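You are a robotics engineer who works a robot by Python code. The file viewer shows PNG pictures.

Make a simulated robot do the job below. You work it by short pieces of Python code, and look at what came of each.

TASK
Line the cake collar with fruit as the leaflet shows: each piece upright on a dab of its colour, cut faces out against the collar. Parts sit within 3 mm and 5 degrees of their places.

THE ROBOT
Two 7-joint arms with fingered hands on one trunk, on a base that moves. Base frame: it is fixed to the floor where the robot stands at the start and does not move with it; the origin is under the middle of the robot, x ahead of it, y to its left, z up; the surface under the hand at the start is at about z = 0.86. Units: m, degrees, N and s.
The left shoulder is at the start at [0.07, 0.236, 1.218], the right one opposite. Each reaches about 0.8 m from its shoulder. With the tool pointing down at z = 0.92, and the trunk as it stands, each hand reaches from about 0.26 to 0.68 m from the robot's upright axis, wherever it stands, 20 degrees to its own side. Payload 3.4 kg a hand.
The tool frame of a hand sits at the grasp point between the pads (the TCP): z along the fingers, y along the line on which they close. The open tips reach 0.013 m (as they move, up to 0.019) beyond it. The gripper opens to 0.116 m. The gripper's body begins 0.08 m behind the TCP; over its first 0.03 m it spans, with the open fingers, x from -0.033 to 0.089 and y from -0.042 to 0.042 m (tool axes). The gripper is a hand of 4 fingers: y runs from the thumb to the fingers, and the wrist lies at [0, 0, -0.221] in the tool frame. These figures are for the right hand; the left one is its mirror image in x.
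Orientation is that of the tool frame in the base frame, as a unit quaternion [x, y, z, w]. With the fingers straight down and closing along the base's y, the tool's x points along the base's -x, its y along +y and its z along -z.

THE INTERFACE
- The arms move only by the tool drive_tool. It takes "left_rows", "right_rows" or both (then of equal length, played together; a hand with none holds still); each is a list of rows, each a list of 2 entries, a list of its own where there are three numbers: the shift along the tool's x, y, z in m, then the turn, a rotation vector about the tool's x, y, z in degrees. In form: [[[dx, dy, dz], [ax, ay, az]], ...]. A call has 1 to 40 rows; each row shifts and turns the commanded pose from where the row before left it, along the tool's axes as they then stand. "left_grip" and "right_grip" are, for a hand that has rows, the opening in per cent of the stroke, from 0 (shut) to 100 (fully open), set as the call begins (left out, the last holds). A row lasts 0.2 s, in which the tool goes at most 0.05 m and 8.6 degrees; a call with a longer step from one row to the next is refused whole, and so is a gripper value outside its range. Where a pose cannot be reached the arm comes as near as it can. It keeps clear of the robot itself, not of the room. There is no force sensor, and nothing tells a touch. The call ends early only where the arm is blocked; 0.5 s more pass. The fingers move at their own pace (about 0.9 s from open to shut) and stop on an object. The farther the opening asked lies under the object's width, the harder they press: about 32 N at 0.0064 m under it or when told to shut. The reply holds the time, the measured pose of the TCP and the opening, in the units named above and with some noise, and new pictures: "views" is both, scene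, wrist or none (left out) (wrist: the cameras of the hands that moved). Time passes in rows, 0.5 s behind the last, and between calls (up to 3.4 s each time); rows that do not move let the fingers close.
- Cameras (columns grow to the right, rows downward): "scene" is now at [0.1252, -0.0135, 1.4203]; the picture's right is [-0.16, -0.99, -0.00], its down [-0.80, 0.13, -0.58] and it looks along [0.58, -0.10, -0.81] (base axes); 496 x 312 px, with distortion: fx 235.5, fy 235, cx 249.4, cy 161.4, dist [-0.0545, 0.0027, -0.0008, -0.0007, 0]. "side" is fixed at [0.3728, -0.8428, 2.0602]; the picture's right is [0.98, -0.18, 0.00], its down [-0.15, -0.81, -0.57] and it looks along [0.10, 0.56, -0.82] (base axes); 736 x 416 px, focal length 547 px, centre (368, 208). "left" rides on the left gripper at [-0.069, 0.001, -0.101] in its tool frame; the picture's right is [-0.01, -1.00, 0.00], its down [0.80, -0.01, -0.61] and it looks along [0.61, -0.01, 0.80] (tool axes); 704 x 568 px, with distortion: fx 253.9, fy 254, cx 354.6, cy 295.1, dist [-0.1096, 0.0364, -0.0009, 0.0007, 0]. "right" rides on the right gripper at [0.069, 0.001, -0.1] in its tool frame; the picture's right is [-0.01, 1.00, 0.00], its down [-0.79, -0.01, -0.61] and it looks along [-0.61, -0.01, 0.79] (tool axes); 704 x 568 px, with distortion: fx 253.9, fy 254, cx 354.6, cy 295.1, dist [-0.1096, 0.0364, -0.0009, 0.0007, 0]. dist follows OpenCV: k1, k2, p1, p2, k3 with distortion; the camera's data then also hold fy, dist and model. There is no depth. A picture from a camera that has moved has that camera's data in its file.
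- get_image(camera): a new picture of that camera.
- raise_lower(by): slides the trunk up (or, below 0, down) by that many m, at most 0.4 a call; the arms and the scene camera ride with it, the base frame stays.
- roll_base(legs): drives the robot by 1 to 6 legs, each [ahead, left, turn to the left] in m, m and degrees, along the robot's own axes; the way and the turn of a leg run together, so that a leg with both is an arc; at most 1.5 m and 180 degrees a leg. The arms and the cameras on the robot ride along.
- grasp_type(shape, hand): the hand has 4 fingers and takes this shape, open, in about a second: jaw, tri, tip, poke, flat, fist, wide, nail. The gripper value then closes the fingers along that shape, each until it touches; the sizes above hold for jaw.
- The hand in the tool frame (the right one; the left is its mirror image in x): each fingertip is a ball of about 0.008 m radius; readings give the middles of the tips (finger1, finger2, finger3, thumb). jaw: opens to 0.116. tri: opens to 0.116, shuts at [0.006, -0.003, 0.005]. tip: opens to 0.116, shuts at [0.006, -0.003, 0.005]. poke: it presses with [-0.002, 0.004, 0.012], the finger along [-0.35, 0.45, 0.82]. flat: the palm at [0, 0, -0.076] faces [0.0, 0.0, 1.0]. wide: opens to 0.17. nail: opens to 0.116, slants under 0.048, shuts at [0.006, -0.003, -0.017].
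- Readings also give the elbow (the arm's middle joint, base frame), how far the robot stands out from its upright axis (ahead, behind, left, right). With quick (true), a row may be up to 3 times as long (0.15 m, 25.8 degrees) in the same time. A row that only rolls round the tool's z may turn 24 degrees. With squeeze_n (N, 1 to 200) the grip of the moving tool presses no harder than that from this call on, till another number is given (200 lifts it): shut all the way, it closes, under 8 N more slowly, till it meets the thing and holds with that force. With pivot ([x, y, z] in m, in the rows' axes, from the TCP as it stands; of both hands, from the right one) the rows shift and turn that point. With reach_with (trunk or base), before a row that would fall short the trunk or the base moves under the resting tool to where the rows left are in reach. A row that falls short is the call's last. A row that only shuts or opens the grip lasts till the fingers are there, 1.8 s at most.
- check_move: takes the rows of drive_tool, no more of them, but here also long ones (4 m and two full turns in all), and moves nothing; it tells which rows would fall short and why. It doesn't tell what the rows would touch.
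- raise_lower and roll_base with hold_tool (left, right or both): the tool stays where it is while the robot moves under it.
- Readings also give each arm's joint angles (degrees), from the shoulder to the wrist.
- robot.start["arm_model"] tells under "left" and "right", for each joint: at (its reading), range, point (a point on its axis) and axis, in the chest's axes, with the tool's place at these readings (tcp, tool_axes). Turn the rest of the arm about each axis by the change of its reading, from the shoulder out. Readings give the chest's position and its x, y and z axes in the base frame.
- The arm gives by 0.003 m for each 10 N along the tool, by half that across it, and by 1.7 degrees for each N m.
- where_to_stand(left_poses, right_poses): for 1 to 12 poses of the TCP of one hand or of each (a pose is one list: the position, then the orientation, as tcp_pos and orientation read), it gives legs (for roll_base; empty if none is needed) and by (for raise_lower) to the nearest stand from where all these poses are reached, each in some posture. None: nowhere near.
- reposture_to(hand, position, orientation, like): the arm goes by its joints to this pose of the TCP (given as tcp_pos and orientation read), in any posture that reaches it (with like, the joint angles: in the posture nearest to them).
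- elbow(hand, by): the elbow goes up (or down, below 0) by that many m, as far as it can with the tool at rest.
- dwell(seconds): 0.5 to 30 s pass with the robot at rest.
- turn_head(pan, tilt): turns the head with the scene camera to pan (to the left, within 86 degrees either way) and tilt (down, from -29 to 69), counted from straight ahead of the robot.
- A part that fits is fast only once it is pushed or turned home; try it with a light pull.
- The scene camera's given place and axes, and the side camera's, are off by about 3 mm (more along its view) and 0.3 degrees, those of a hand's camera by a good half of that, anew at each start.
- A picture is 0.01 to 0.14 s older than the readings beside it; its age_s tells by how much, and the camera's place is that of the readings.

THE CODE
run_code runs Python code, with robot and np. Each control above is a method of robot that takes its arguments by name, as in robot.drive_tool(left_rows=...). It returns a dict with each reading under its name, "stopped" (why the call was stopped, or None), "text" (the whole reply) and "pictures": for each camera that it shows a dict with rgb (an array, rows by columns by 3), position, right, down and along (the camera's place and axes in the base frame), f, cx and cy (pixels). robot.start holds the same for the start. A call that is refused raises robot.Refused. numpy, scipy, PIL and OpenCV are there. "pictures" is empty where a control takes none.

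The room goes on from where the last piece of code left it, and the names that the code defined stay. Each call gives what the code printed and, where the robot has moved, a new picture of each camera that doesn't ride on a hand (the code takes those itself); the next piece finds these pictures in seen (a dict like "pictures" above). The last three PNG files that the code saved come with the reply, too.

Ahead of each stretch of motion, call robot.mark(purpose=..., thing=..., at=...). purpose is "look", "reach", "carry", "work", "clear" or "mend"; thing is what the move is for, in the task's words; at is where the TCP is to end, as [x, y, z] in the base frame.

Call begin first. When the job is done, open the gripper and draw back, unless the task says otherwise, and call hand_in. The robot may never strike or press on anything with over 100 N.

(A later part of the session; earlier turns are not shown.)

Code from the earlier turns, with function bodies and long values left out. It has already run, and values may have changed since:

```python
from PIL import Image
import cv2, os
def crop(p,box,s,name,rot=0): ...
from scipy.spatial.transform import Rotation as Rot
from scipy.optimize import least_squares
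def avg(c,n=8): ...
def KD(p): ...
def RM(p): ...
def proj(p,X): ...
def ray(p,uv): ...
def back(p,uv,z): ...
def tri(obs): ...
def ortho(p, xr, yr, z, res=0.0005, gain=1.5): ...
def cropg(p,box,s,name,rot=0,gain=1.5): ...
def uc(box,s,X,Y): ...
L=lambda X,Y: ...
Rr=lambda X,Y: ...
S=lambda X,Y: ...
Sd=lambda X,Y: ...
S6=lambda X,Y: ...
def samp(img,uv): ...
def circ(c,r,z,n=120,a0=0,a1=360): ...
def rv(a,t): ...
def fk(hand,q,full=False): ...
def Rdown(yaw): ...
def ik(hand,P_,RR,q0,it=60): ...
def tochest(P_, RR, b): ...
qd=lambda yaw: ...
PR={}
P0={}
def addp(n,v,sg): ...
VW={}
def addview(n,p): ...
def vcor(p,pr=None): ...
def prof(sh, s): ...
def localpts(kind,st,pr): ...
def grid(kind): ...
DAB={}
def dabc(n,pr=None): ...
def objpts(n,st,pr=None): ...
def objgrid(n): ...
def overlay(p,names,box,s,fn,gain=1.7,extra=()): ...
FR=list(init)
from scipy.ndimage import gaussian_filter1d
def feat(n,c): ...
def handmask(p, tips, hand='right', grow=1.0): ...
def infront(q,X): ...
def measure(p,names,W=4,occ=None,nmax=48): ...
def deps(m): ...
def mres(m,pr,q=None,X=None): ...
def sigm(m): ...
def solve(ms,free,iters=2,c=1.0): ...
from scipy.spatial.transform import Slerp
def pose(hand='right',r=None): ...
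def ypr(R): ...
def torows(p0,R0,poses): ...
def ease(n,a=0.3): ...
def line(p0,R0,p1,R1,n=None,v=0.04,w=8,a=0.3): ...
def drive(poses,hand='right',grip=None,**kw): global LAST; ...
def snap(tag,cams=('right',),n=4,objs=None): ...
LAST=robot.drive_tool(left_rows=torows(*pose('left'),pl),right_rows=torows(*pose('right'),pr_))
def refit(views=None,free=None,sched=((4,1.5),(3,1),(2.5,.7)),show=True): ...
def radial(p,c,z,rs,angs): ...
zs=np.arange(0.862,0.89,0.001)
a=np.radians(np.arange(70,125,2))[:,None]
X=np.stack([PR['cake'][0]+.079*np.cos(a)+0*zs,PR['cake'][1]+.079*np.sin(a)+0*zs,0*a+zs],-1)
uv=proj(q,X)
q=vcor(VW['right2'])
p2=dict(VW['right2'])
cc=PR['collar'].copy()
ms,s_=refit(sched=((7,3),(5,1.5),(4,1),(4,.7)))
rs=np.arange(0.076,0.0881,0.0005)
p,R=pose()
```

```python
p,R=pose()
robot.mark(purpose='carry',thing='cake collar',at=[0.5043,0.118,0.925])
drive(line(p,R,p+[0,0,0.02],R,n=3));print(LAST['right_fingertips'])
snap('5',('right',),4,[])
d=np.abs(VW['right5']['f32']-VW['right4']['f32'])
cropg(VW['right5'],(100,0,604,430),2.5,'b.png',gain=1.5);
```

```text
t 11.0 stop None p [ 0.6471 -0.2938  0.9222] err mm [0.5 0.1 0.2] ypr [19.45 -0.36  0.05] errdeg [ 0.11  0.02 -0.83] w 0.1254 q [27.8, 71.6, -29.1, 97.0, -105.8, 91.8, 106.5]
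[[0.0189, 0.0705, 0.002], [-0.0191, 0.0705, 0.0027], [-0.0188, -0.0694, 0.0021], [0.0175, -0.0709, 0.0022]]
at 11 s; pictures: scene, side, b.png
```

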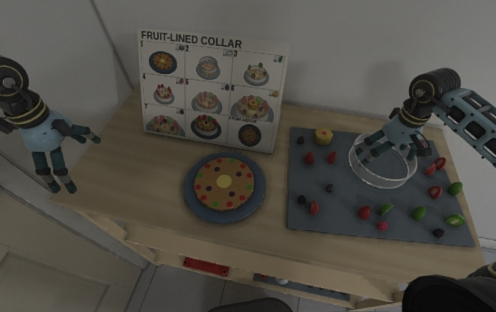

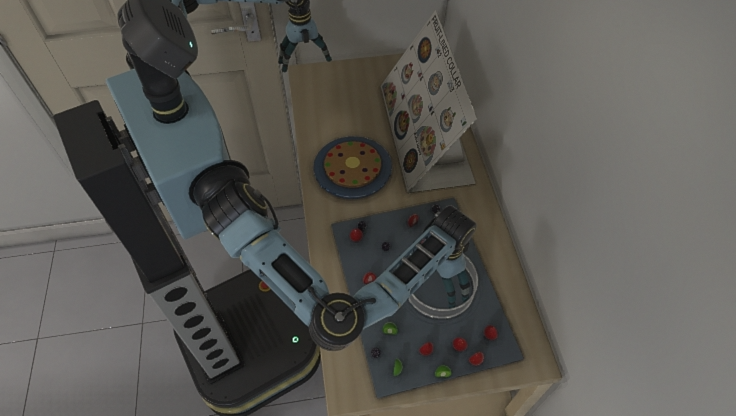

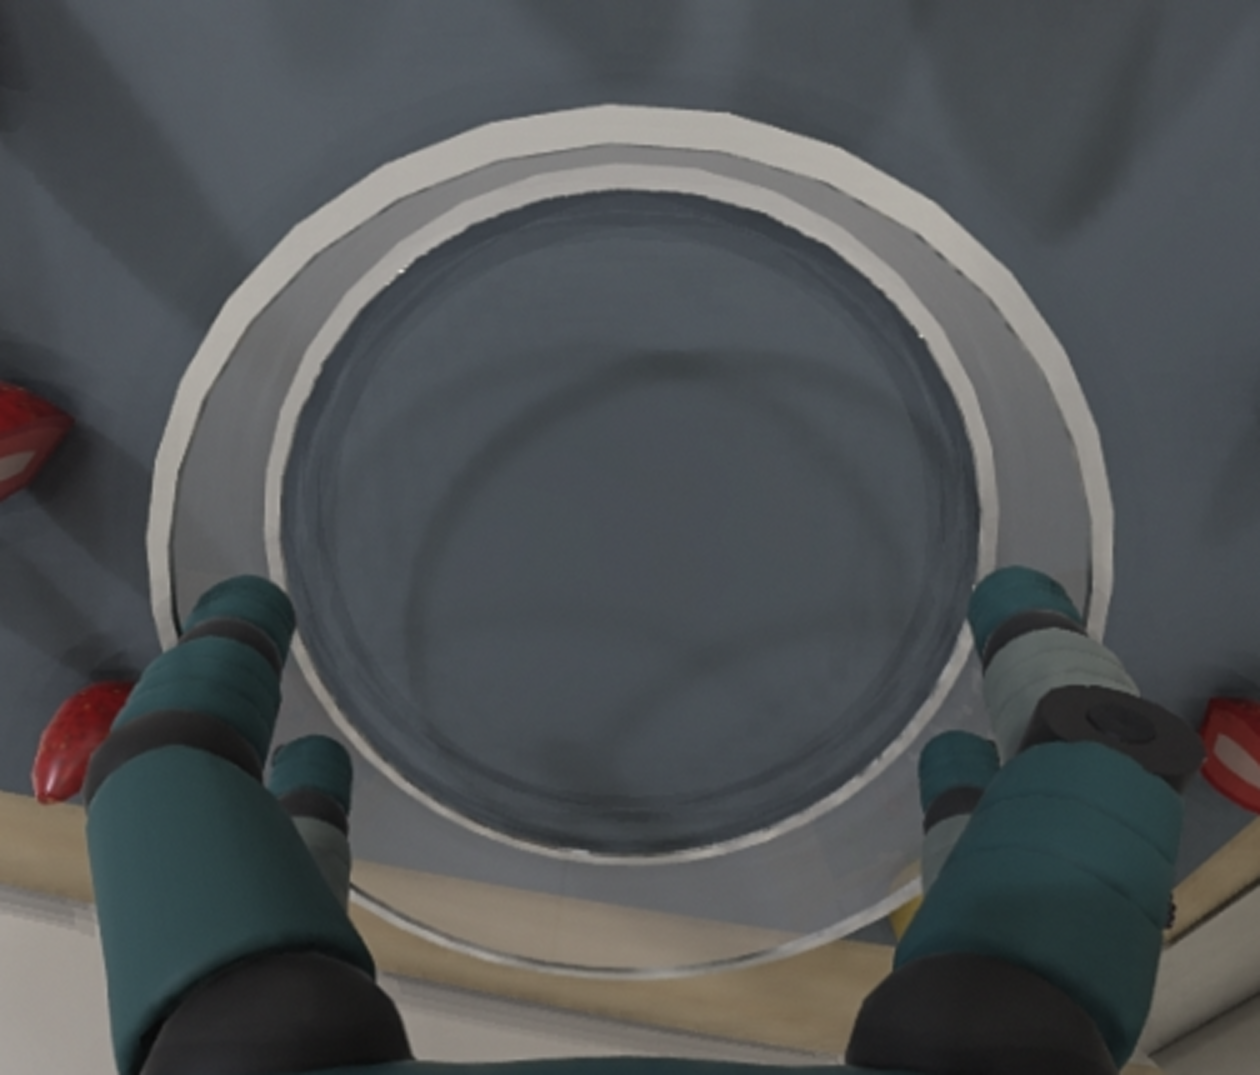

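```python
def path(wps,r=0.025,v=0.045,w=8.0,acc=0.016,dec=0.010,vend=None):
    # wps: list of (p,R); rounded corners; rows timed by speed limits
    ps=[np.array(p,float) for p,R in wps];Rs=[R for p,R in wps]
    if np.isscalar(r): r=[r]*len(ps)
    def at(i,u):
        d=Rot.from_matrix(Rs[i].T@Rs[i+1]).as_rotvec()
        return ps[i]+(ps[i+1]-ps[i])*u,Rs[i]@Rot.from_rotvec(d*u).as_matrix()
    Ls=[max(1e-6,np.linalg.norm(ps[i+1]-ps[i])) for i in range(len(ps)-1)]
    D=[];u0=0
    for i in range(len(Ls)):
        last=i==len(Ls)-1
        rr=0 if last else min(r[i+1],Ls[i]*(1 if i==0 else .5),Ls[i+1]*(1 if i==len(Ls)-2 else .5))
        u1=1-rr/Ls[i]
        D+=[at(i,u) for u in np.linspace(u0,u1,40)]
        if not last:
            u0=rr/Ls[i+1];(a,Ra),(c,Rc)=at(i,u1),at(i+1,u0);b,Rb=ps[i+1],Rs[i+1]
            da=Rot.from_matrix(Rb.T@Ra).as_rotvec();dc=Rot.from_matrix(Rb.T@Rc).as_rotvec()
            for t in np.linspace(0,1,20):
                D.append(((1-t)**2*a+2*t*(1-t)*b+t*t*c,Rb@Rot.from_rotvec((1-t)**2*da+t*t*dc).as_matrix()))
    return timeit(D,v,w,acc,dec)
def timeit(D,v=0.045,w=8.0,acc=0.016,dec=0.010):
    Pp=np.array([d[0] for d in D]);RR=Rot.from_matrix(np.array([d[1] for d in D]))
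    ds=np.maximum(np.linalg.norm(np.diff(Pp,axis=0),axis=1),np.degrees((RR[:-1].inv()*RR[1:]).magnitude())*v/w)+1e-9
    s=np.r_[0,np.cumsum(ds)];sg=np.linspace(0,s[-1],2000);sm=(sg[1:]+sg[:-1])/2
    vel=np.minimum(v,np.minimum(np.sqrt(2*acc*sm),np.sqrt(2*dec*(s[-1]-sm))))
    T=np.r_[0,np.cumsum(np.diff(sg)/vel)];n=max(1,int(np.ceil(T[-1])))
    sk=np.minimum(np.interp(np.arange(1,n+1)*T[-1]/n,T,sg),s[-1])
    Rk=Slerp(s,RR)(sk).as_matrix()
    return [(np.array([np.interp(x,s,Pp[:,j]) for j in range(3)]),Rk[i]) for i,x in enumerate(sk)]
p,R=pose();ck_=PR['cake']
R1=Rdown(20)
pp=path([(p,R),([p[0],p[1],0.975],R),([ck_[0],ck_[1],0.975],R1),([ck_[0],ck_[1],0.927],R1)],r=0.025,v=0.04,acc=0.012)
print(len(pp),robot.check_move(right_rows=torows(p,R,pp))['text'])
drive(pp);print(LAST['right_fingertips'])
snap('6',('right','left'),6,list(DAB))
overlay(VW['right6'],list(DAB),(0,0,704,568),2,'a.png',gain=1.5)
overlay(VW['left6'],list(DAB),(275,330,465,450),7,'b.png',gain=2);
```

```text
17 every row is in reach
right fingertips at the last pose, as now bent (base frame): [[0.459, 0.177, 0.924], [0.494, 0.19, 0.924], [0.543, 0.059, 0.924], [0.509, 0.045, 0.924]]
t 15.8 stop None p [0.5024 0.1188 0.9252] err mm [-1.9  0.9 -1.8] ypr [20.39  0.11  0.02] errdeg [-0.11 -0.02  0.39] w 0.1287 q [65.5, 14.0, -73.6, 89.7, -114.2, 99.2, 160.5]
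[[0.0198, 0.0729, 0.0009], [-0.0185, 0.0731, 0.0009], [-0.019, -0.0725, 0.0007], [0.0191, -0.0727, 0.001]]
at 16 s; pictures: scene, side, a.png, b.png
```

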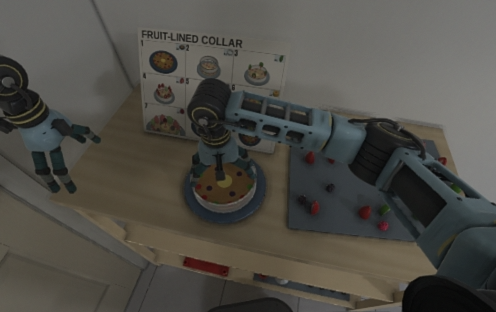

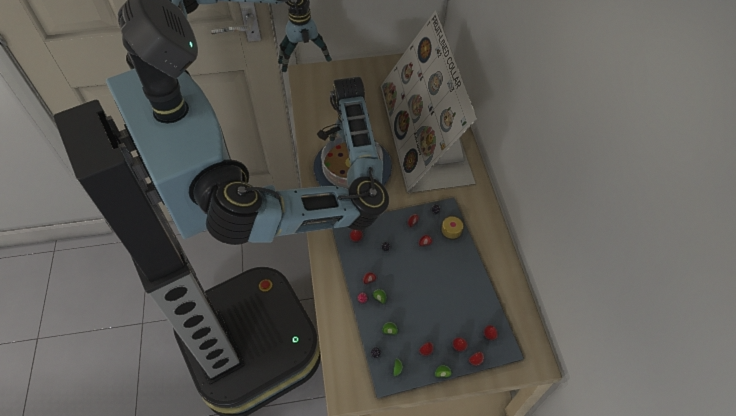

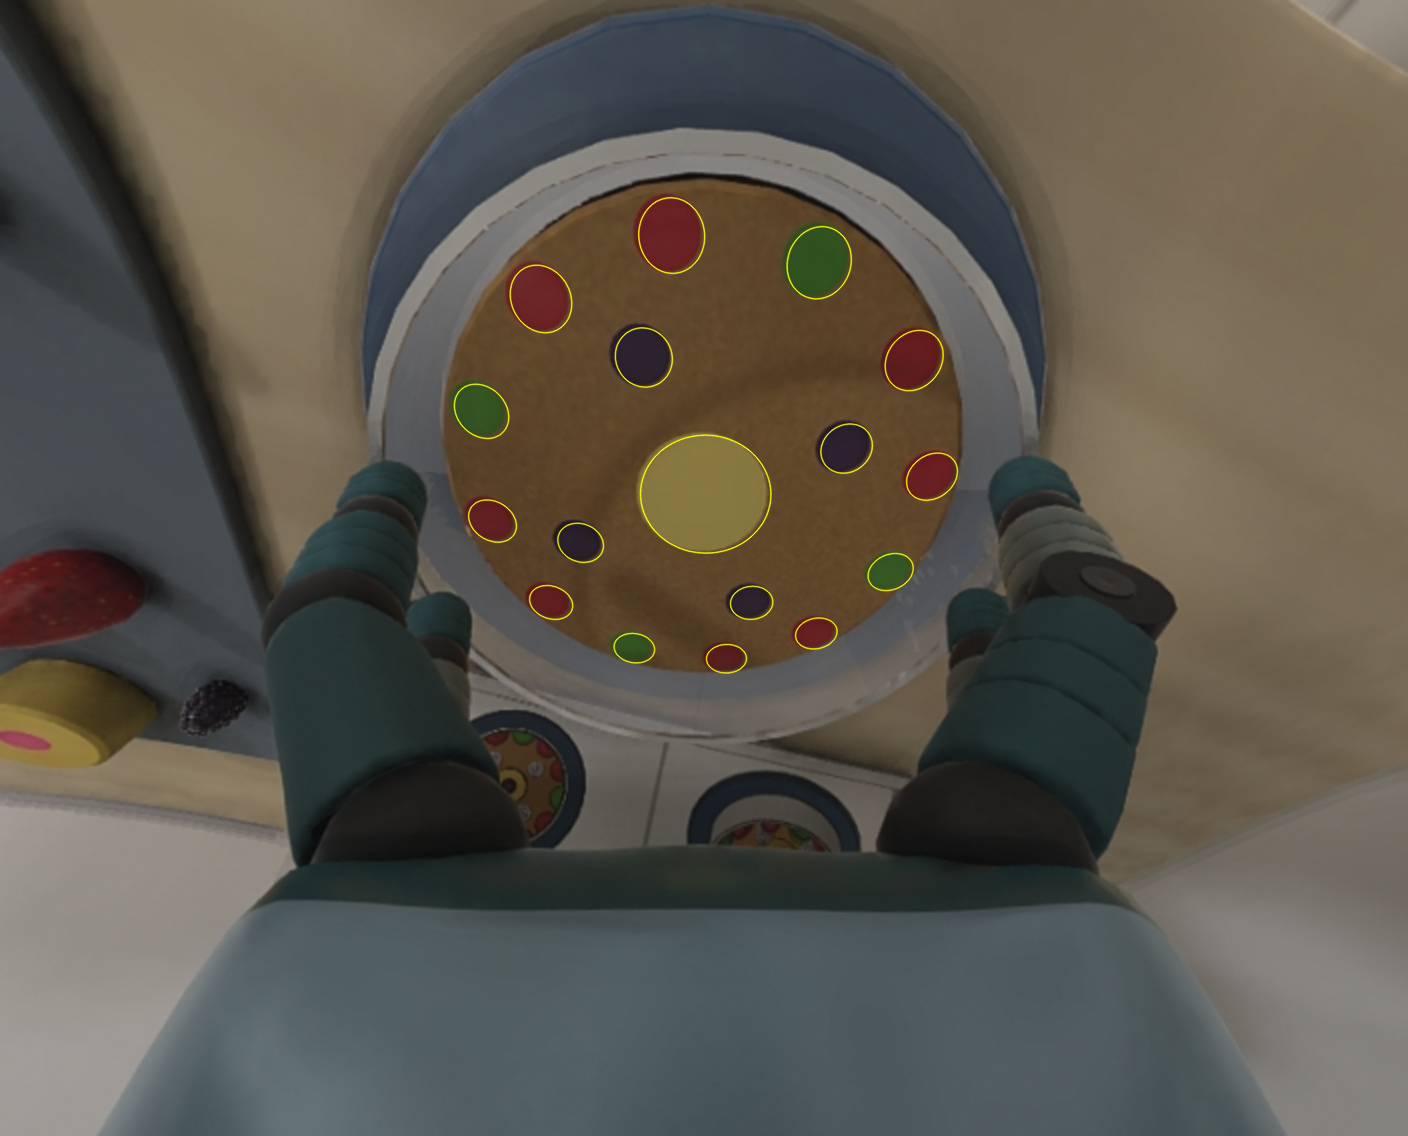

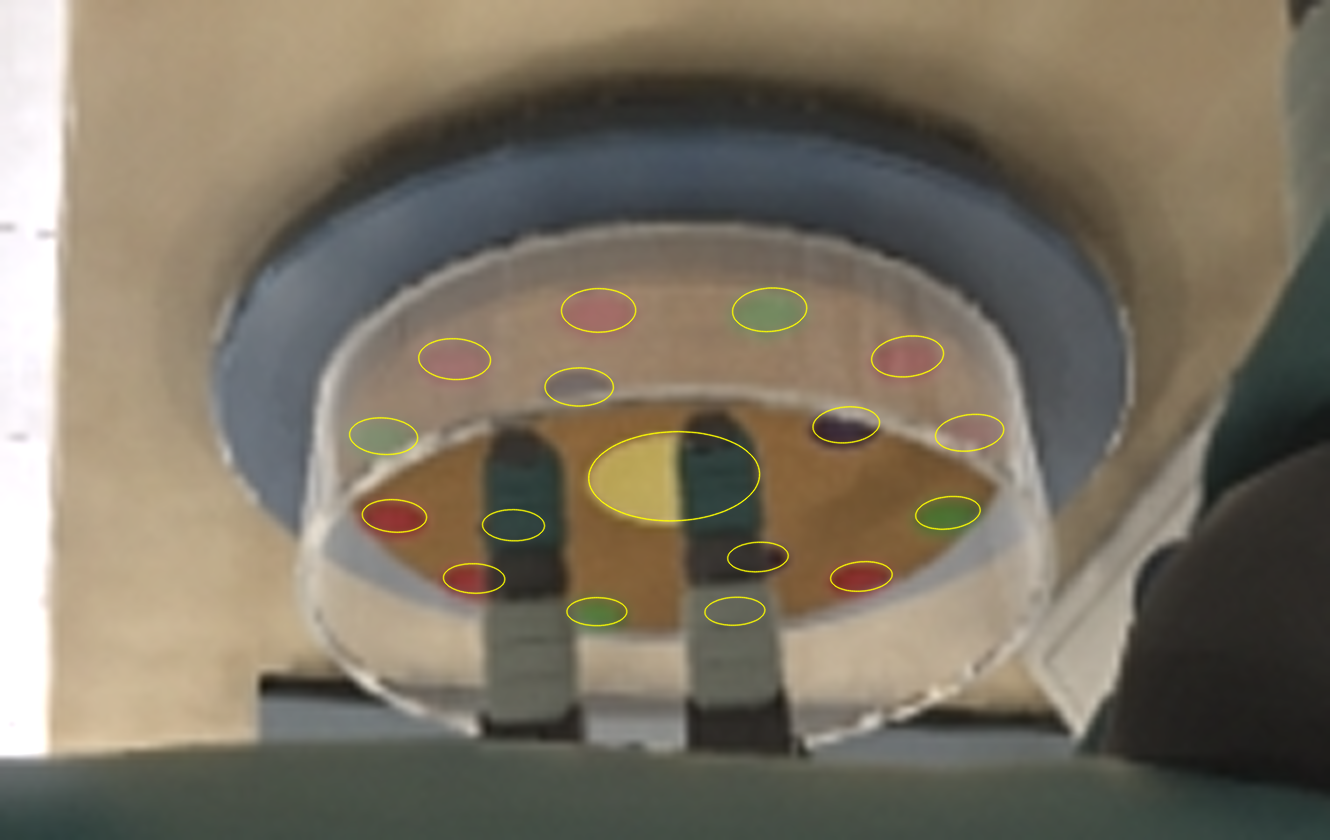

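```python
# keep the ridge model of the collar out of the close views
for n in ['right2','right3']: VW[n]['objs']=[k for k in VW[n]['objs'] if k!='collar']
VW['left6']['objs']=[]
P0['shS']=PR['shS'].copy();P0['shS'][-1]=0.001
ms,s_=refit(sched=((4,1.5),(3,1),(2.5,.7)))
for k in ['cam_right','cam_left','v_right2','v_right3','v_right6','v_left2','ztray','cake','caked','shC','shS','shK']: print(k,PR[k],s_[k])
PR['v_left6']=PR['v_left2'].copy()
snap('6',('scene',),6,[]);snap('6',('side',),6,[])
def ridgepts(p,c,r,z,W=3):
    q=vcor(p);t=np.linspace(0,2*np.pi,120,endpoint=False)
    f=lambda t:np.c_[c[0]+r*np.cos(t),c[1]+r*np.sin(t),0*t+z]
    u=proj(q,f(t));tg=proj(q,f(t+.01))-u;nn=np.c_[tg[:,1],-tg[:,0]];nn/=np.linalg.norm(nn,axis=1,keepdims=True)
    ts=np.arange(-W-3,W+3.01,.25);pp=u[:,None]+nn[:,None]*ts[None,:,None]
    g=gaussian_filter1d(samp(p['f32'].min(2),pp),2,axis=1);g=g-gaussian_filter1d(g,10,axis=1);g[:,:12]=0;g[:,-12:]=0
    j=g.argmax(1);ok=g[np.arange(120),j]>3
    return t[ok],nn[ok],(u+nn*ts[j][:,None])[ok]
v=np.array([PR['cake'][0],PR['cake'][1],0.916,0,0])
for it in range(3):
    obs=[(vcor(VW[n]),)+ridgepts(VW[n],v[:2],0.0823,v[2]) for n in ['left6','scene6','side6']]
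    def res(v):
        o=[]
        for q,t,nn,uv in obs:
            X=np.c_[v[0]+.0823*np.cos(t),v[1]+.0823*np.sin(t),v[2]+.0823*(v[3]*np.cos(t)+v[4]*np.sin(t))]
            o.append(((proj(q,X)-uv)*nn).sum(1))
        return np.concatenate(o)
    v=least_squares(res,v,loss='cauchy',f_scale=.4,x_scale=[1e-3]*3+[1e-2]*2).x
print('collar top ring',v[:3],np.degrees(v[3:]),'offset mm',(v[:2]-PR['cake'][:2])*1e3,'above sponge',v[2]-PR['cake'][2])
ex=[(circ(v[:2],r,v[2]+.001),(0,255,255)) for r in (0.081,0.084)]
overlay(VW['right6'],list(DAB),(150,40,560,430),3.2,'a.png',gain=2,extra=ex)
overlay(VW['left6'],[],(275,330,465,450),7,'b.png',gain=2,extra=[(circ(v[:2],.0823,v[2]),(0,255,255)),(circ(v[:2],.084,v[2]-.041),(255,255,0))])
cropg(VW['right6'],(225,340,440,430),7,'c.png',gain=2.4,rot=180);
```

```text
scene0 579 0.18 | side0 601 0.13 | left0 600 0.07 | right0 703 0.09 | scene1 625 0.19 | left1 819 0.09 | right1 942 0.1 | right2 198 0.24 | left2 180 0.11 | scene2 432 0.21 | right3 113 0.22 | right6 652 0.08 | 
cam_right [ 0.002   0.0009 -0.0004  0.0008  0.0005 -0.0011] [0.0007 0.0009 0.001  0.0008 0.0009 0.0009]
cam_left [ 0.0023  0.0018  0.0048 -0.0002 -0.0003 -0.0013] [0.0007 0.0009 0.001  0.0011 0.0011 0.0011]
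v_right2 [-0.0002 -0.0001 -0.0009  0.0005 -0.0009 -0.0006] [0.0003 0.0003 0.0002 0.0009 0.0008 0.0007]
v_right3 [ 0.0003 -0.0001  0.0006  0.0004  0.0008  0.0001] [0.0003 0.0003 0.0002 0.0009 0.0008 0.0006]
v_right6 [ 0.0003  0.0002  0.0001 -0.0001  0.0007 -0.0007] [0.0003 0.0003 0.0003 0.0008 0.0008 0.0007]
v_left2 [ 0.0001 -0.0002 -0.     -0.      0.0005  0.0002] [0.0004 0.0004 0.0004 0.0009 0.001  0.0009]
ztray [0.8688] [0.0012]
cake [ 0.5043  0.1179  0.887  -0.0659] [0.0006 0.0005 0.0012 0.0011]
caked [0.0688 0.0688 0.0439 0.0078 0.0077 0.0199] [0.0001 0.0001 0.0001 0.     0.     0.    ]
shC [0.0821 0.0013 0.0413] [0.0001 0.0002 0.0002]
shS [0.0406 0.986  0.0114 0.0154 0.0164 0.0154 0.0138 0.0107 0.0081 0.0046 0.0036] [0.0002 0.0067 0.0002 0.0001 0.0001 0.0001 0.0001 0.0002 0.0001 0.0009 0.0002]
shK [0.0396 1.0025 0.0088 0.0147 0.0162 0.0165 0.0163 0.0149 0.012  0.0083 0.0005] [0.0004 0.0104 0.001  0.0002 0.0001 0.0001 0.0001 0.0002 0.0003 0.0006 0.002 ]
collar top ring [0.5031 0.1178 0.9167] [ 0.2053 -0.2067] offset mm [-1.1368 -0.1017] above sponge 0.029749808448722104
at 16 s; pictures: a.png, b.png, c.png
```

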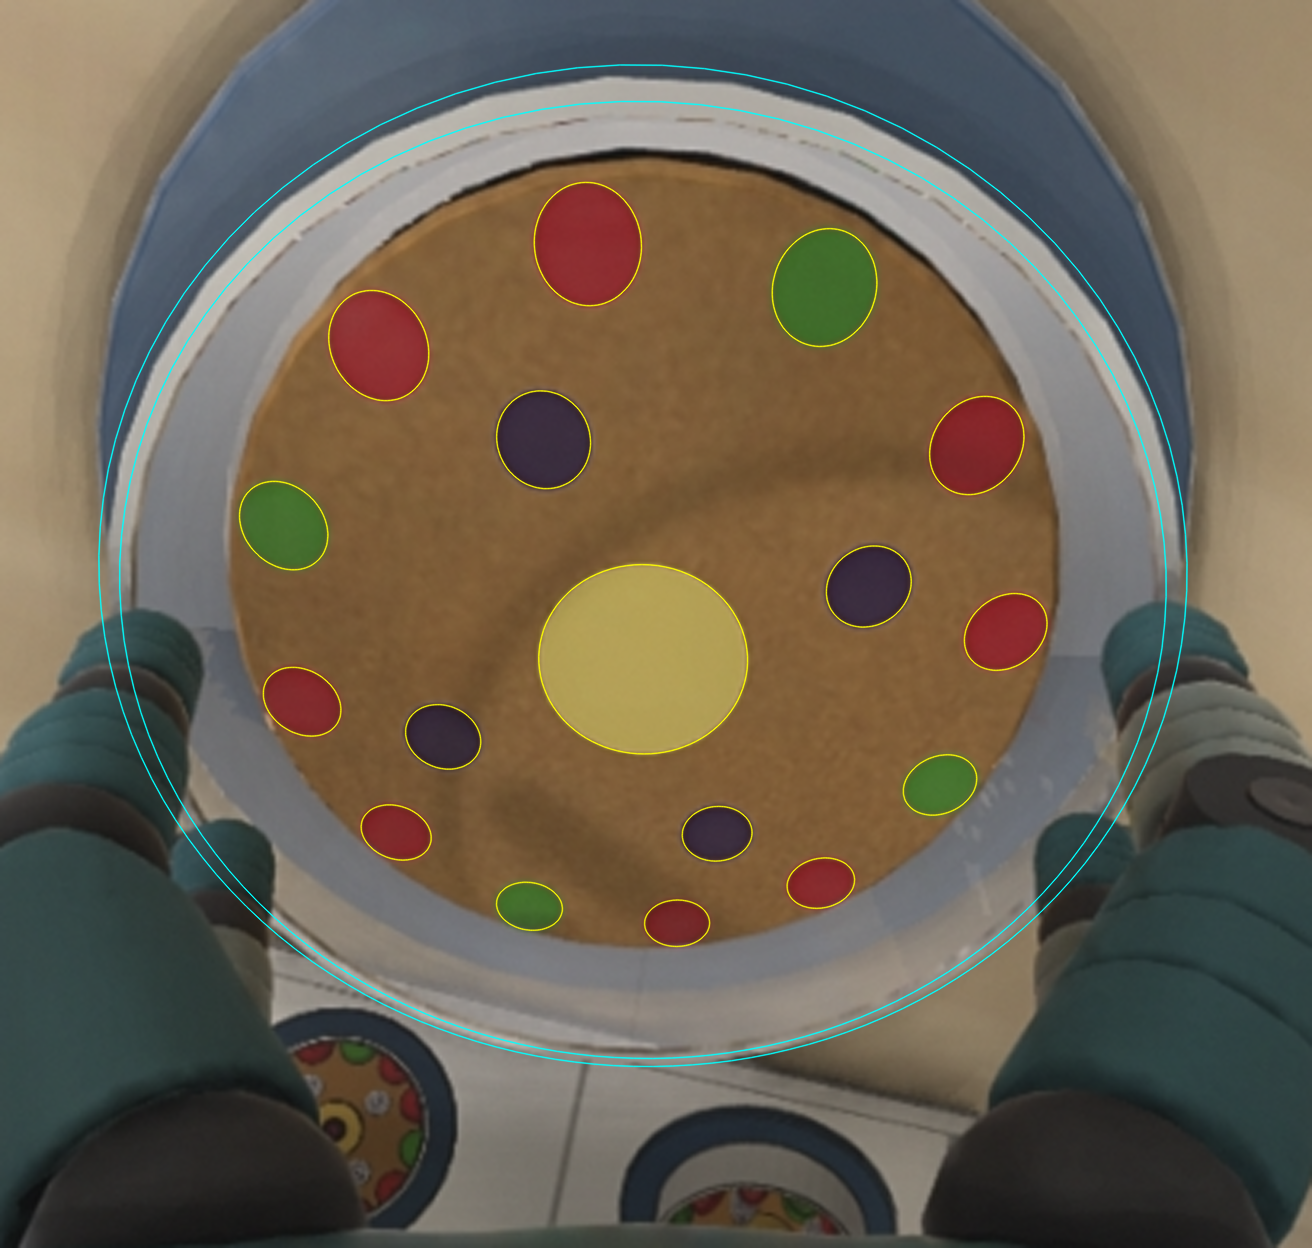

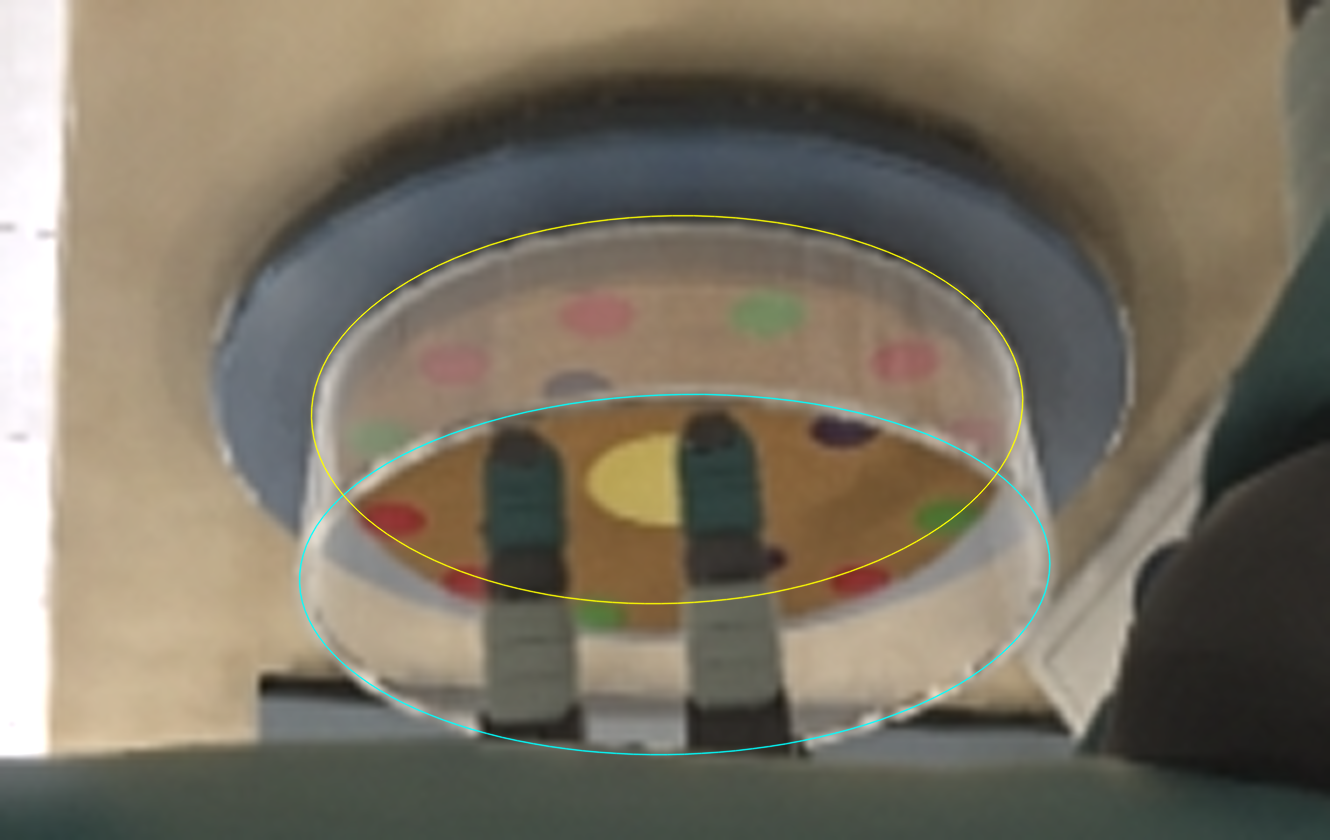

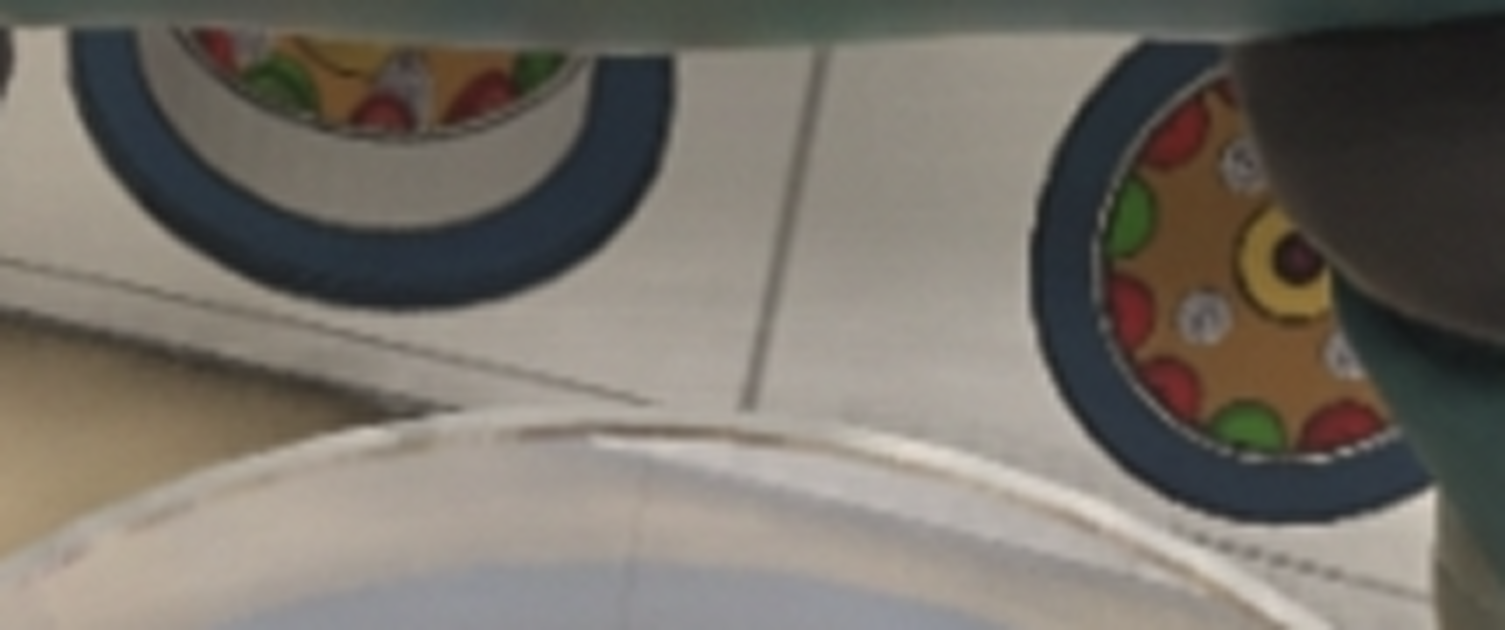

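```python
def edgepts(p,c,r,z,W=6,sign=1,n=180,thr=3):
    q=vcor(p);t=np.linspace(0,2*np.pi,n,endpoint=False)
    f=lambda r:np.c_[c[0]+r*np.cos(t),c[1]+r*np.sin(t),0*t+z]
    u=proj(q,f(r));t=t+.01;tg=proj(q,f(r))-u;t=t-.01;nn=np.c_[tg[:,1],-tg[:,0]];nn/=np.linalg.norm(nn,axis=1,keepdims=True)
    nn*=np.sign(((proj(q,f(r+.001))-u)*nn).sum(1))[:,None]
    ts=np.arange(-W-2,W+2.01,.1);pp=u[:,None]+nn[:,None]*ts[None,:,None]
    g=-sign*gaussian_filter1d(samp(p['f32'].min(2),pp),6,axis=1,order=1)*10;g[:,:20]=0;g[:,-20:]=0
    j=g.argmax(1);ok=(g[np.arange(n),j]>thr)&(samp(p['mask'].astype(np.float32),pp).max(1)<.1)
    return q,t[ok],nn[ok],(u+nn*ts[j][:,None])[ok]
def cres(o,c,r,z):
    q,t,nn,uv=o;return ((proj(q,np.c_[c[0]+r*np.cos(t),c[1]+r*np.sin(t),0*t+z])-uv)*nn).sum(1)
x=np.r_[PR['collar'],0.084,0.911]
for it in range(3):
    obs=[edgepts(VW[n],x[:2],x[2],x[3],W=6 if it==0 else 3) for n in ['right2','right3']]
    x=least_squares(lambda x:np.concatenate([cres(o,x[:2],x[2],x[3]) for o in obs]),x,loss='cauchy',f_scale=.5,x_scale=1e-3).x
print('on tray: outer top',x,x[3]-PR['ztray'][0]);Ro=x[2]
for Ro_ in (Ro,0.0835,0.084):
  y=np.r_[v[:2],0.9165]
  for it in range(3):
    o=edgepts(VW['right6'],y[:2],Ro_,y[2],W=5 if it==0 else 3)
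    y=least_squares(lambda y:cres(o,y[:2],Ro_,y[2]),y,loss='cauchy',f_scale=.5,x_scale=1e-3).x
  print(Ro_,'on plate',y,(y-PR['cake'][:3])*1e3,np.median(np.abs(cres(o,y[:2],Ro_,y[2]))),len(o[1]))
# leaflet plane
BR,BL,TL,TR=map(np.array,([0.6358,0.0082,0.8675],[0.6427,0.4214,0.8693],[0.7838,0.4115,1.1289],[0.7846,0.0043,1.1258]))
ex_=(BR+TR-BL-TL)/2;ex_/=np.linalg.norm(ex_);ey=(TL+TR-BL-BR)/2;ey-=ex_*(ey@ex_);ey/=np.linalg.norm(ey)
def leaf(p,ur,vr,res=0.0001,gain=2.4):
    U,V=np.meshgrid(np.arange(*ur,res),np.arange(vr[1],vr[0],-res));X=BR+U[...,None]*ex_+V[...,None]*ey
    uv=proj(vcor(p),X).astype(np.float32)
    return np.clip(cv2.remap(p['f32'],uv[...,0],uv[...,1],cv2.INTER_CUBIC)*gain,0,255).astype(np.uint8)
Image.fromarray(leaf(VW['right6'],(-0.125,-0.02),(0.0,0.10))).save('a.png')
```

```text
on tray: outer top [ 0.6453 -0.2931  0.0834  0.9113] 0.042528530419391974
0.08339345446074914 on plate [0.5034 0.1182 0.9171] [-0.8613  0.2682 30.1029] 0.19642184140057944 101
0.0835 on plate [0.5035 0.1182 0.9169] [-0.7772  0.2929 29.9585] 0.19737389817714732 101
0.084 on plate [0.5039 0.1183 0.9162] [-0.3823  0.4238 29.2949] 0.19696949750335652 101
at 16 s; pictures: a.png
```

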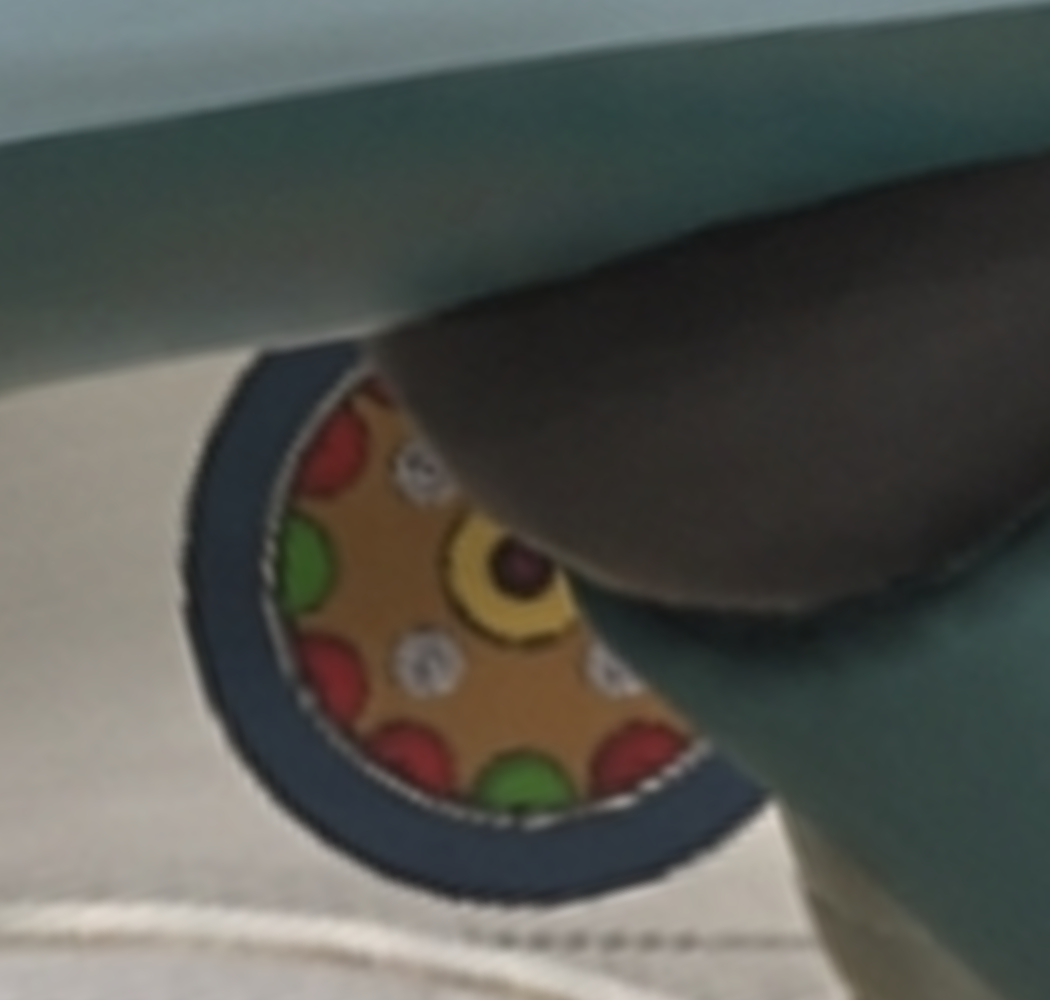

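```python
COL=np.array([0.5035,0.1182,0.917])
p,R=pose()
robot.mark(purpose='clear',thing='cake collar',at=[0.505,0.07,0.985])
drive(path([(p,R),(p+[0,0,0.035],R),([0.505,0.07,0.985],Rdown(40))],r=0.02))
robot.mark(purpose='reach',thing='kiwi half',at=[0.505,0.07,0.985])
LAST=robot.grasp_type(shape='tip',hand='right');print(LAST['text'])
snap('7',('right','left'),6,list(DAB))
overlay(VW['right7'],list(DAB),(0,0,704,568),2,'a.png',gain=1.5)
cropg(avg('scene',6),(150,60,330,240),6,'b.png',gain=2)
cropg(avg('side',6),(300,60,460,240),6,'c.png',gain=2);
```

```text
t 17.6 stop None p [0.5036 0.0682 0.9881] err mm [-1.4 -1.8  3.1] ypr [39.88  0.07  0.15] errdeg [-0.15  0.07 -0.12] w 0.1287 q [72.6, 24.7, -72.4, 102.4, -103.7, 103.0, 144.5]
t: 18.5
left_tcp_pos: [0.4172, 0.4231, 1.0086]
left_orientation: [0.767, -0.642, 0.0, 0.003]
left_gripper_width: 0.1157
left_shape: jaw
left_fingertips: [[-0.0186, 0.0653, 0.0055], [0.0185, 0.0661, 0.0049], [0.0193, -0.0656, 0.0048], [-0.0183, -0.0651, 0.0059]]
left_joint angles: [94.5, 64.3, -93.1, 100.5, -87.8, 90.6, 25.6]
left_elbow: [0.117, 0.4757, 1.2292]
right_tcp_pos: [0.5037, 0.0683, 0.9881]
right_orientation: [-0.341, 0.94, -0.003, 0.0]
right_gripper_width: 0.1156
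right_shape: tip
right_fingertips: [[0.0184, 0.0669, 0.0049], [-0.0188, 0.0667, 0.0041], [-0.0186, -0.066, 0.0042], [0.0187, -0.0662, 0.0043]]
right_joint angles: [72.7, 24.6, -72.4, 102.4, -103.8, 103.1, 144.5]
right_elbow: [0.4956, -0.2326, 1.1479]
trunk travel left (down, up): [-0.725, 0.215]
robot x, y, heading: [0.0767, -0.0399, 20.8]
stands out: [0.558, 0.263, 0.536, 0.389]
chest position: [0.084, -0.0382, 1.2179]
chest axes: [[0.9361, 0.3518, -0.0029], [-0.3519, 0.9361, -0.0009], [0.0024, 0.0019, 1.0]]
head pan, tilt: [-9.5, 54.1]
at 19 s; pictures: scene, side, a.png, b.png, c.png
```

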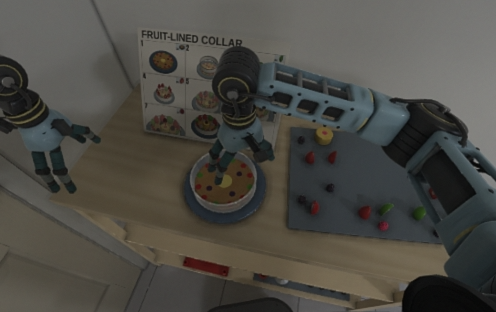

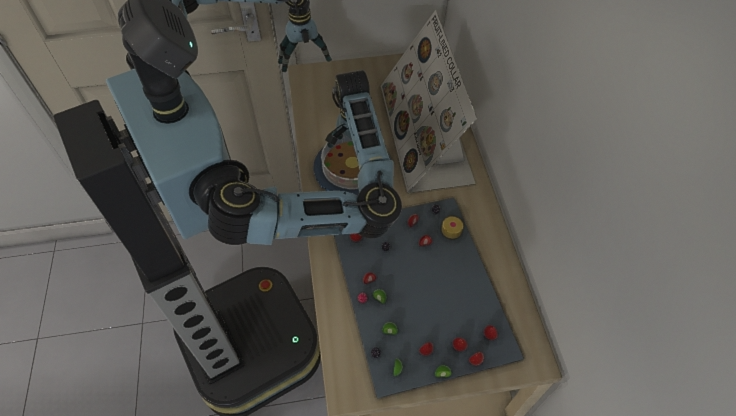

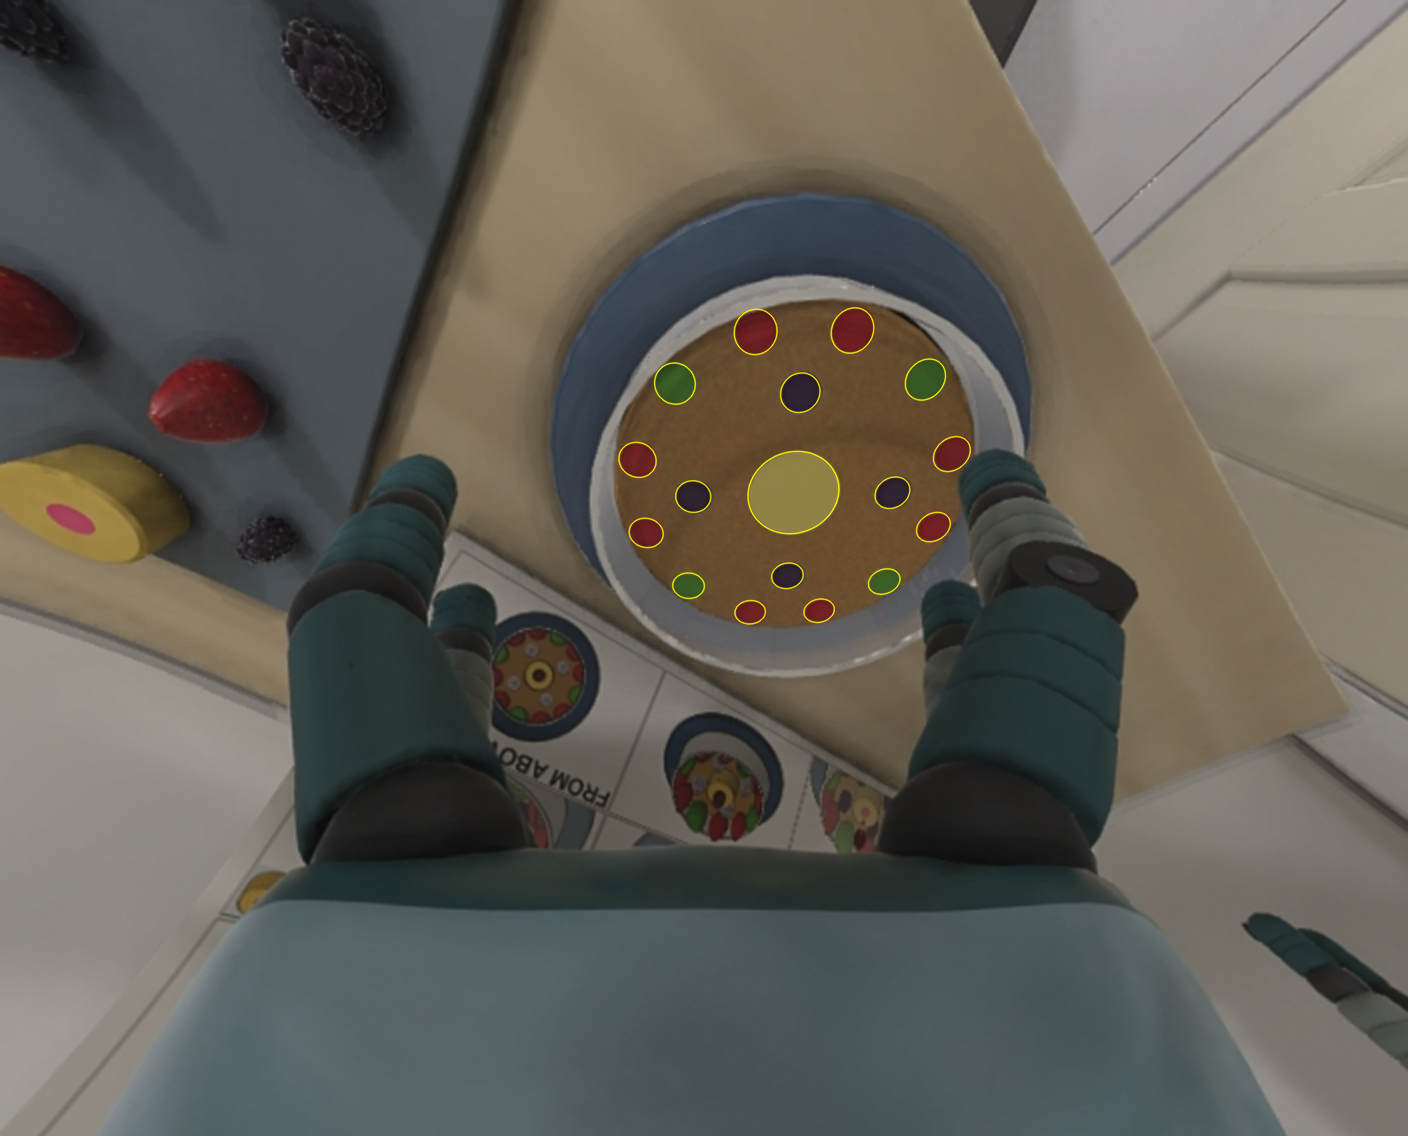

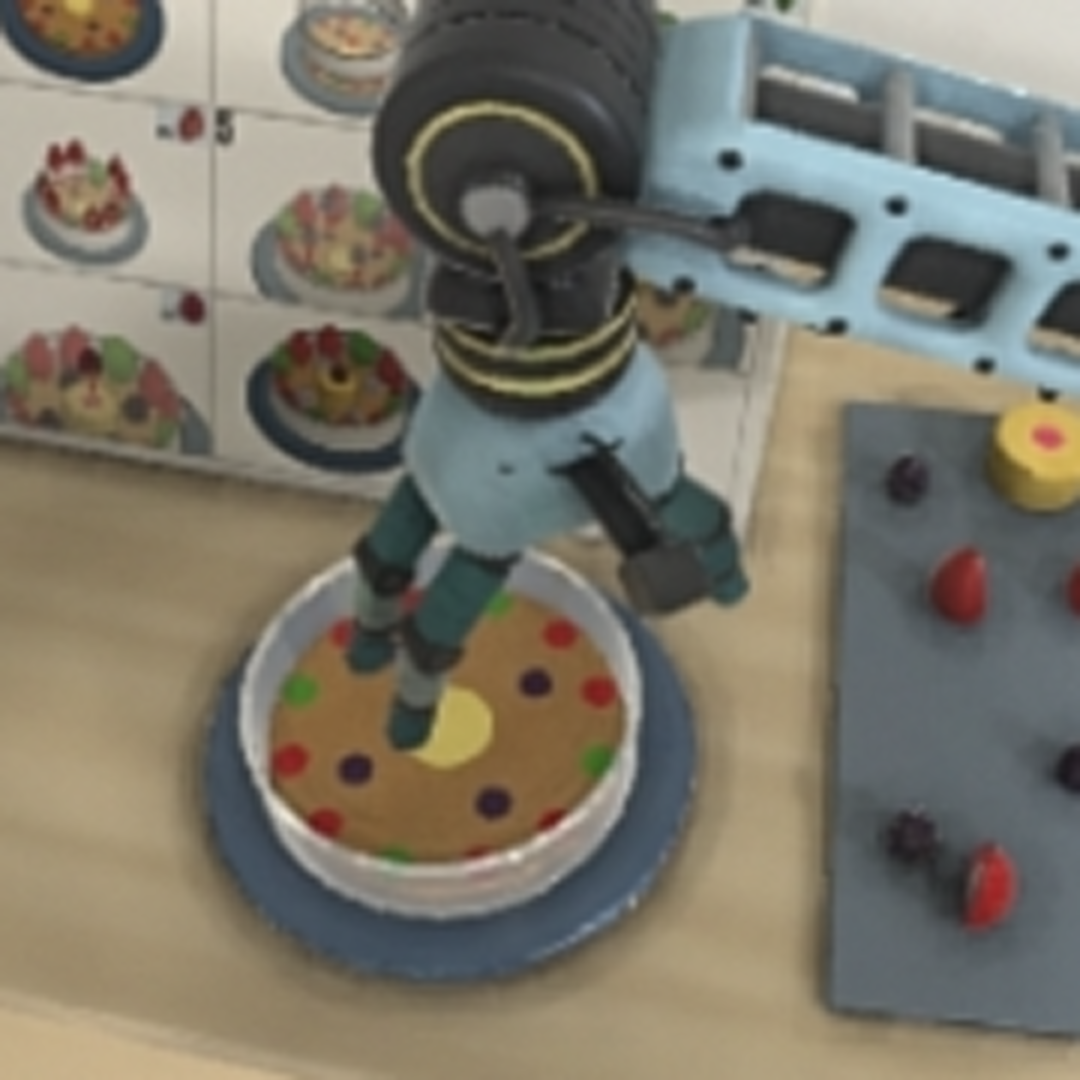

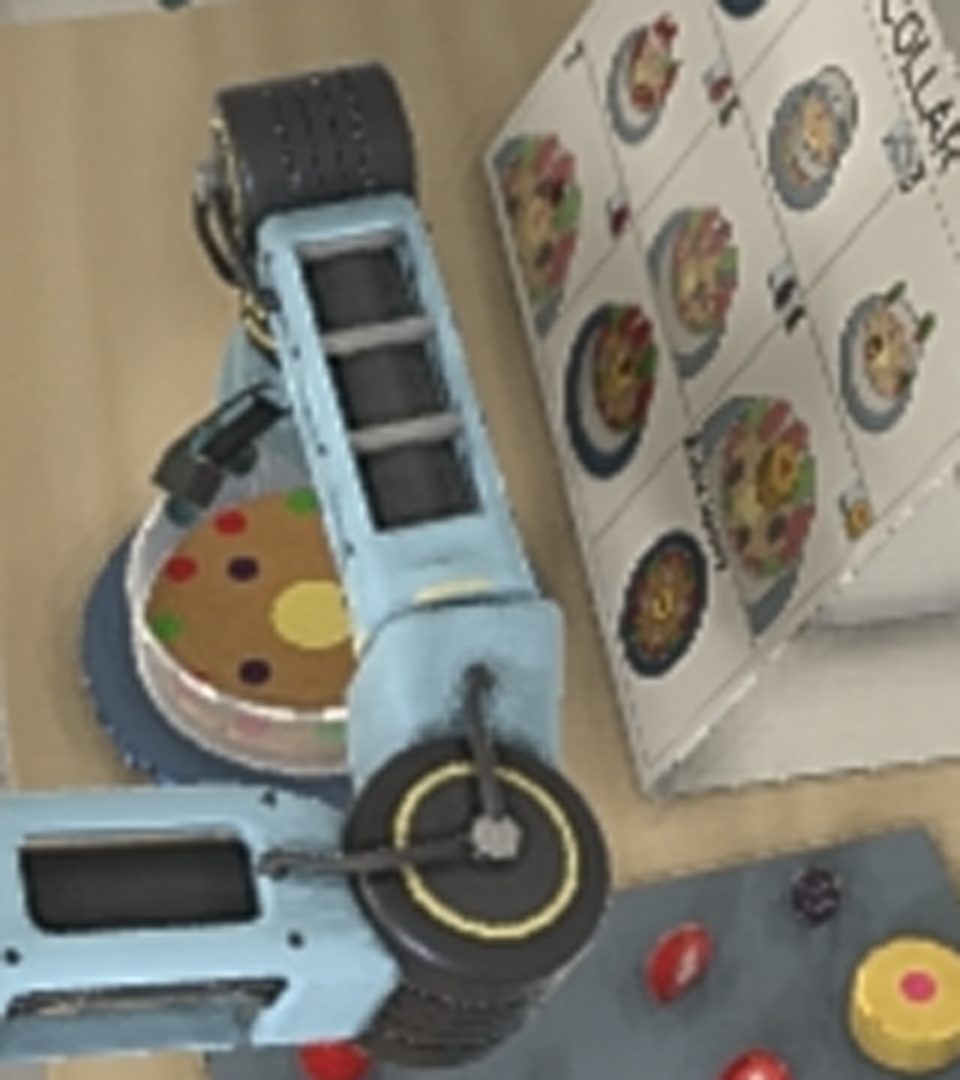

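```python
c=robot.check_move(right_rows=[[[0,0,0],[0,0,0]]]);print({k:v for k,v in c.items() if k!='pictures'})
p,R=pose();print(p+np.array(LAST['right_fingertips'])@R.T)
for d in ([1,0,0],[0,1,0],[0,0,-1]):
    c=robot.check_move(right_rows=[[d,[0,0,0]]]);print(c['text'][-400:]);print(p+R@np.array(d)+np.array(LAST['right_fingertips'])@R.T)
```

```text
{'stopped': None, 'text': 'every row is in reach\nright fingertips at the last pose, as now bent (base frame): [[0.446, 0.108, 0.981], [0.475, 0.132, 0.982], [0.561, 0.03, 0.982], [0.531, 0.006, 0.982]]', 'every row is in reach': '', 'right fingertips at the last pose, as now bent (base frame)': [[0.446, 0.108, 0.981], [0.475, 0.132, 0.982], [0.561, 0.03, 0.982], [0.531, 0.006, 0.982]]}
[[0.4467 0.1078 0.9829]
 [0.4754 0.1315 0.9836]
 [0.5603 0.0296 0.9842]
 [0.5318 0.0055 0.9842]]
hes the last pose from here; it does with the base -0.1 m ahead and 0.0 to the left; it does with the tool turned by [-30.0, 3.0, 0.0] degrees about the base axes; with reach_with the robot looks for a place from which the rows are in reach)
right fingertips at the last pose, as now bent (base frame): [[-0.32, -0.535, 0.98], [-0.291, -0.51, 0.981], [-0.206, -0.612, 0.981], [-0.235, -0.637, 0.981]]
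[[-0.3207 -0.5333  0.9849]
 [-0.292  -0.5096  0.9856]
 [-0.2071 -0.6116  0.9863]
 [-0.2356 -0.6357  0.9863]]
right hand would fall short: row 1 (row 1: the arm would meet the robot's body; short by 0.744 m and 0.0 degrees; no clear posture reaches the last pose from here; with reach_with the robot looks for a place from which the rows are in reach)
right fingertips at the last pose, as now bent (base frame): [[-0.197, 0.874, 0.981], [-0.167, 0.898, 0.982], [-0.082, 0.797, 0.982], [-0.111, 0.772, 0.982]]
[[-0.1945  0.8752  0.9772]
 [-0.1658  0.8989  0.9779]
 [-0.0809  0.7969  0.9786]
 [-0.1093  0.7729  0.9786]]
ht hand would fall short: row 1 (row 1: joint 3, 6 at its end (1 is at the shoulder); short by 0.599 m and 0.0 degrees; no clear posture reaches the last pose from here; with reach_with the robot looks for a place from which the rows are in reach)
right fingertips at the last pose, as now bent (base frame): [[0.445, 0.107, 1.981], [0.474, 0.131, 1.982], [0.559, 0.029, 1.982], [0.53, 0.005, 1.982]]
[[0.4447 0.1135 1.9828]
 [0.4733 0.1372 1.9836]
 [0.5583 0.0352 1.9842]
 [0.5298 0.0111 1.9842]]
at 19 s; pictures: scene, side
```

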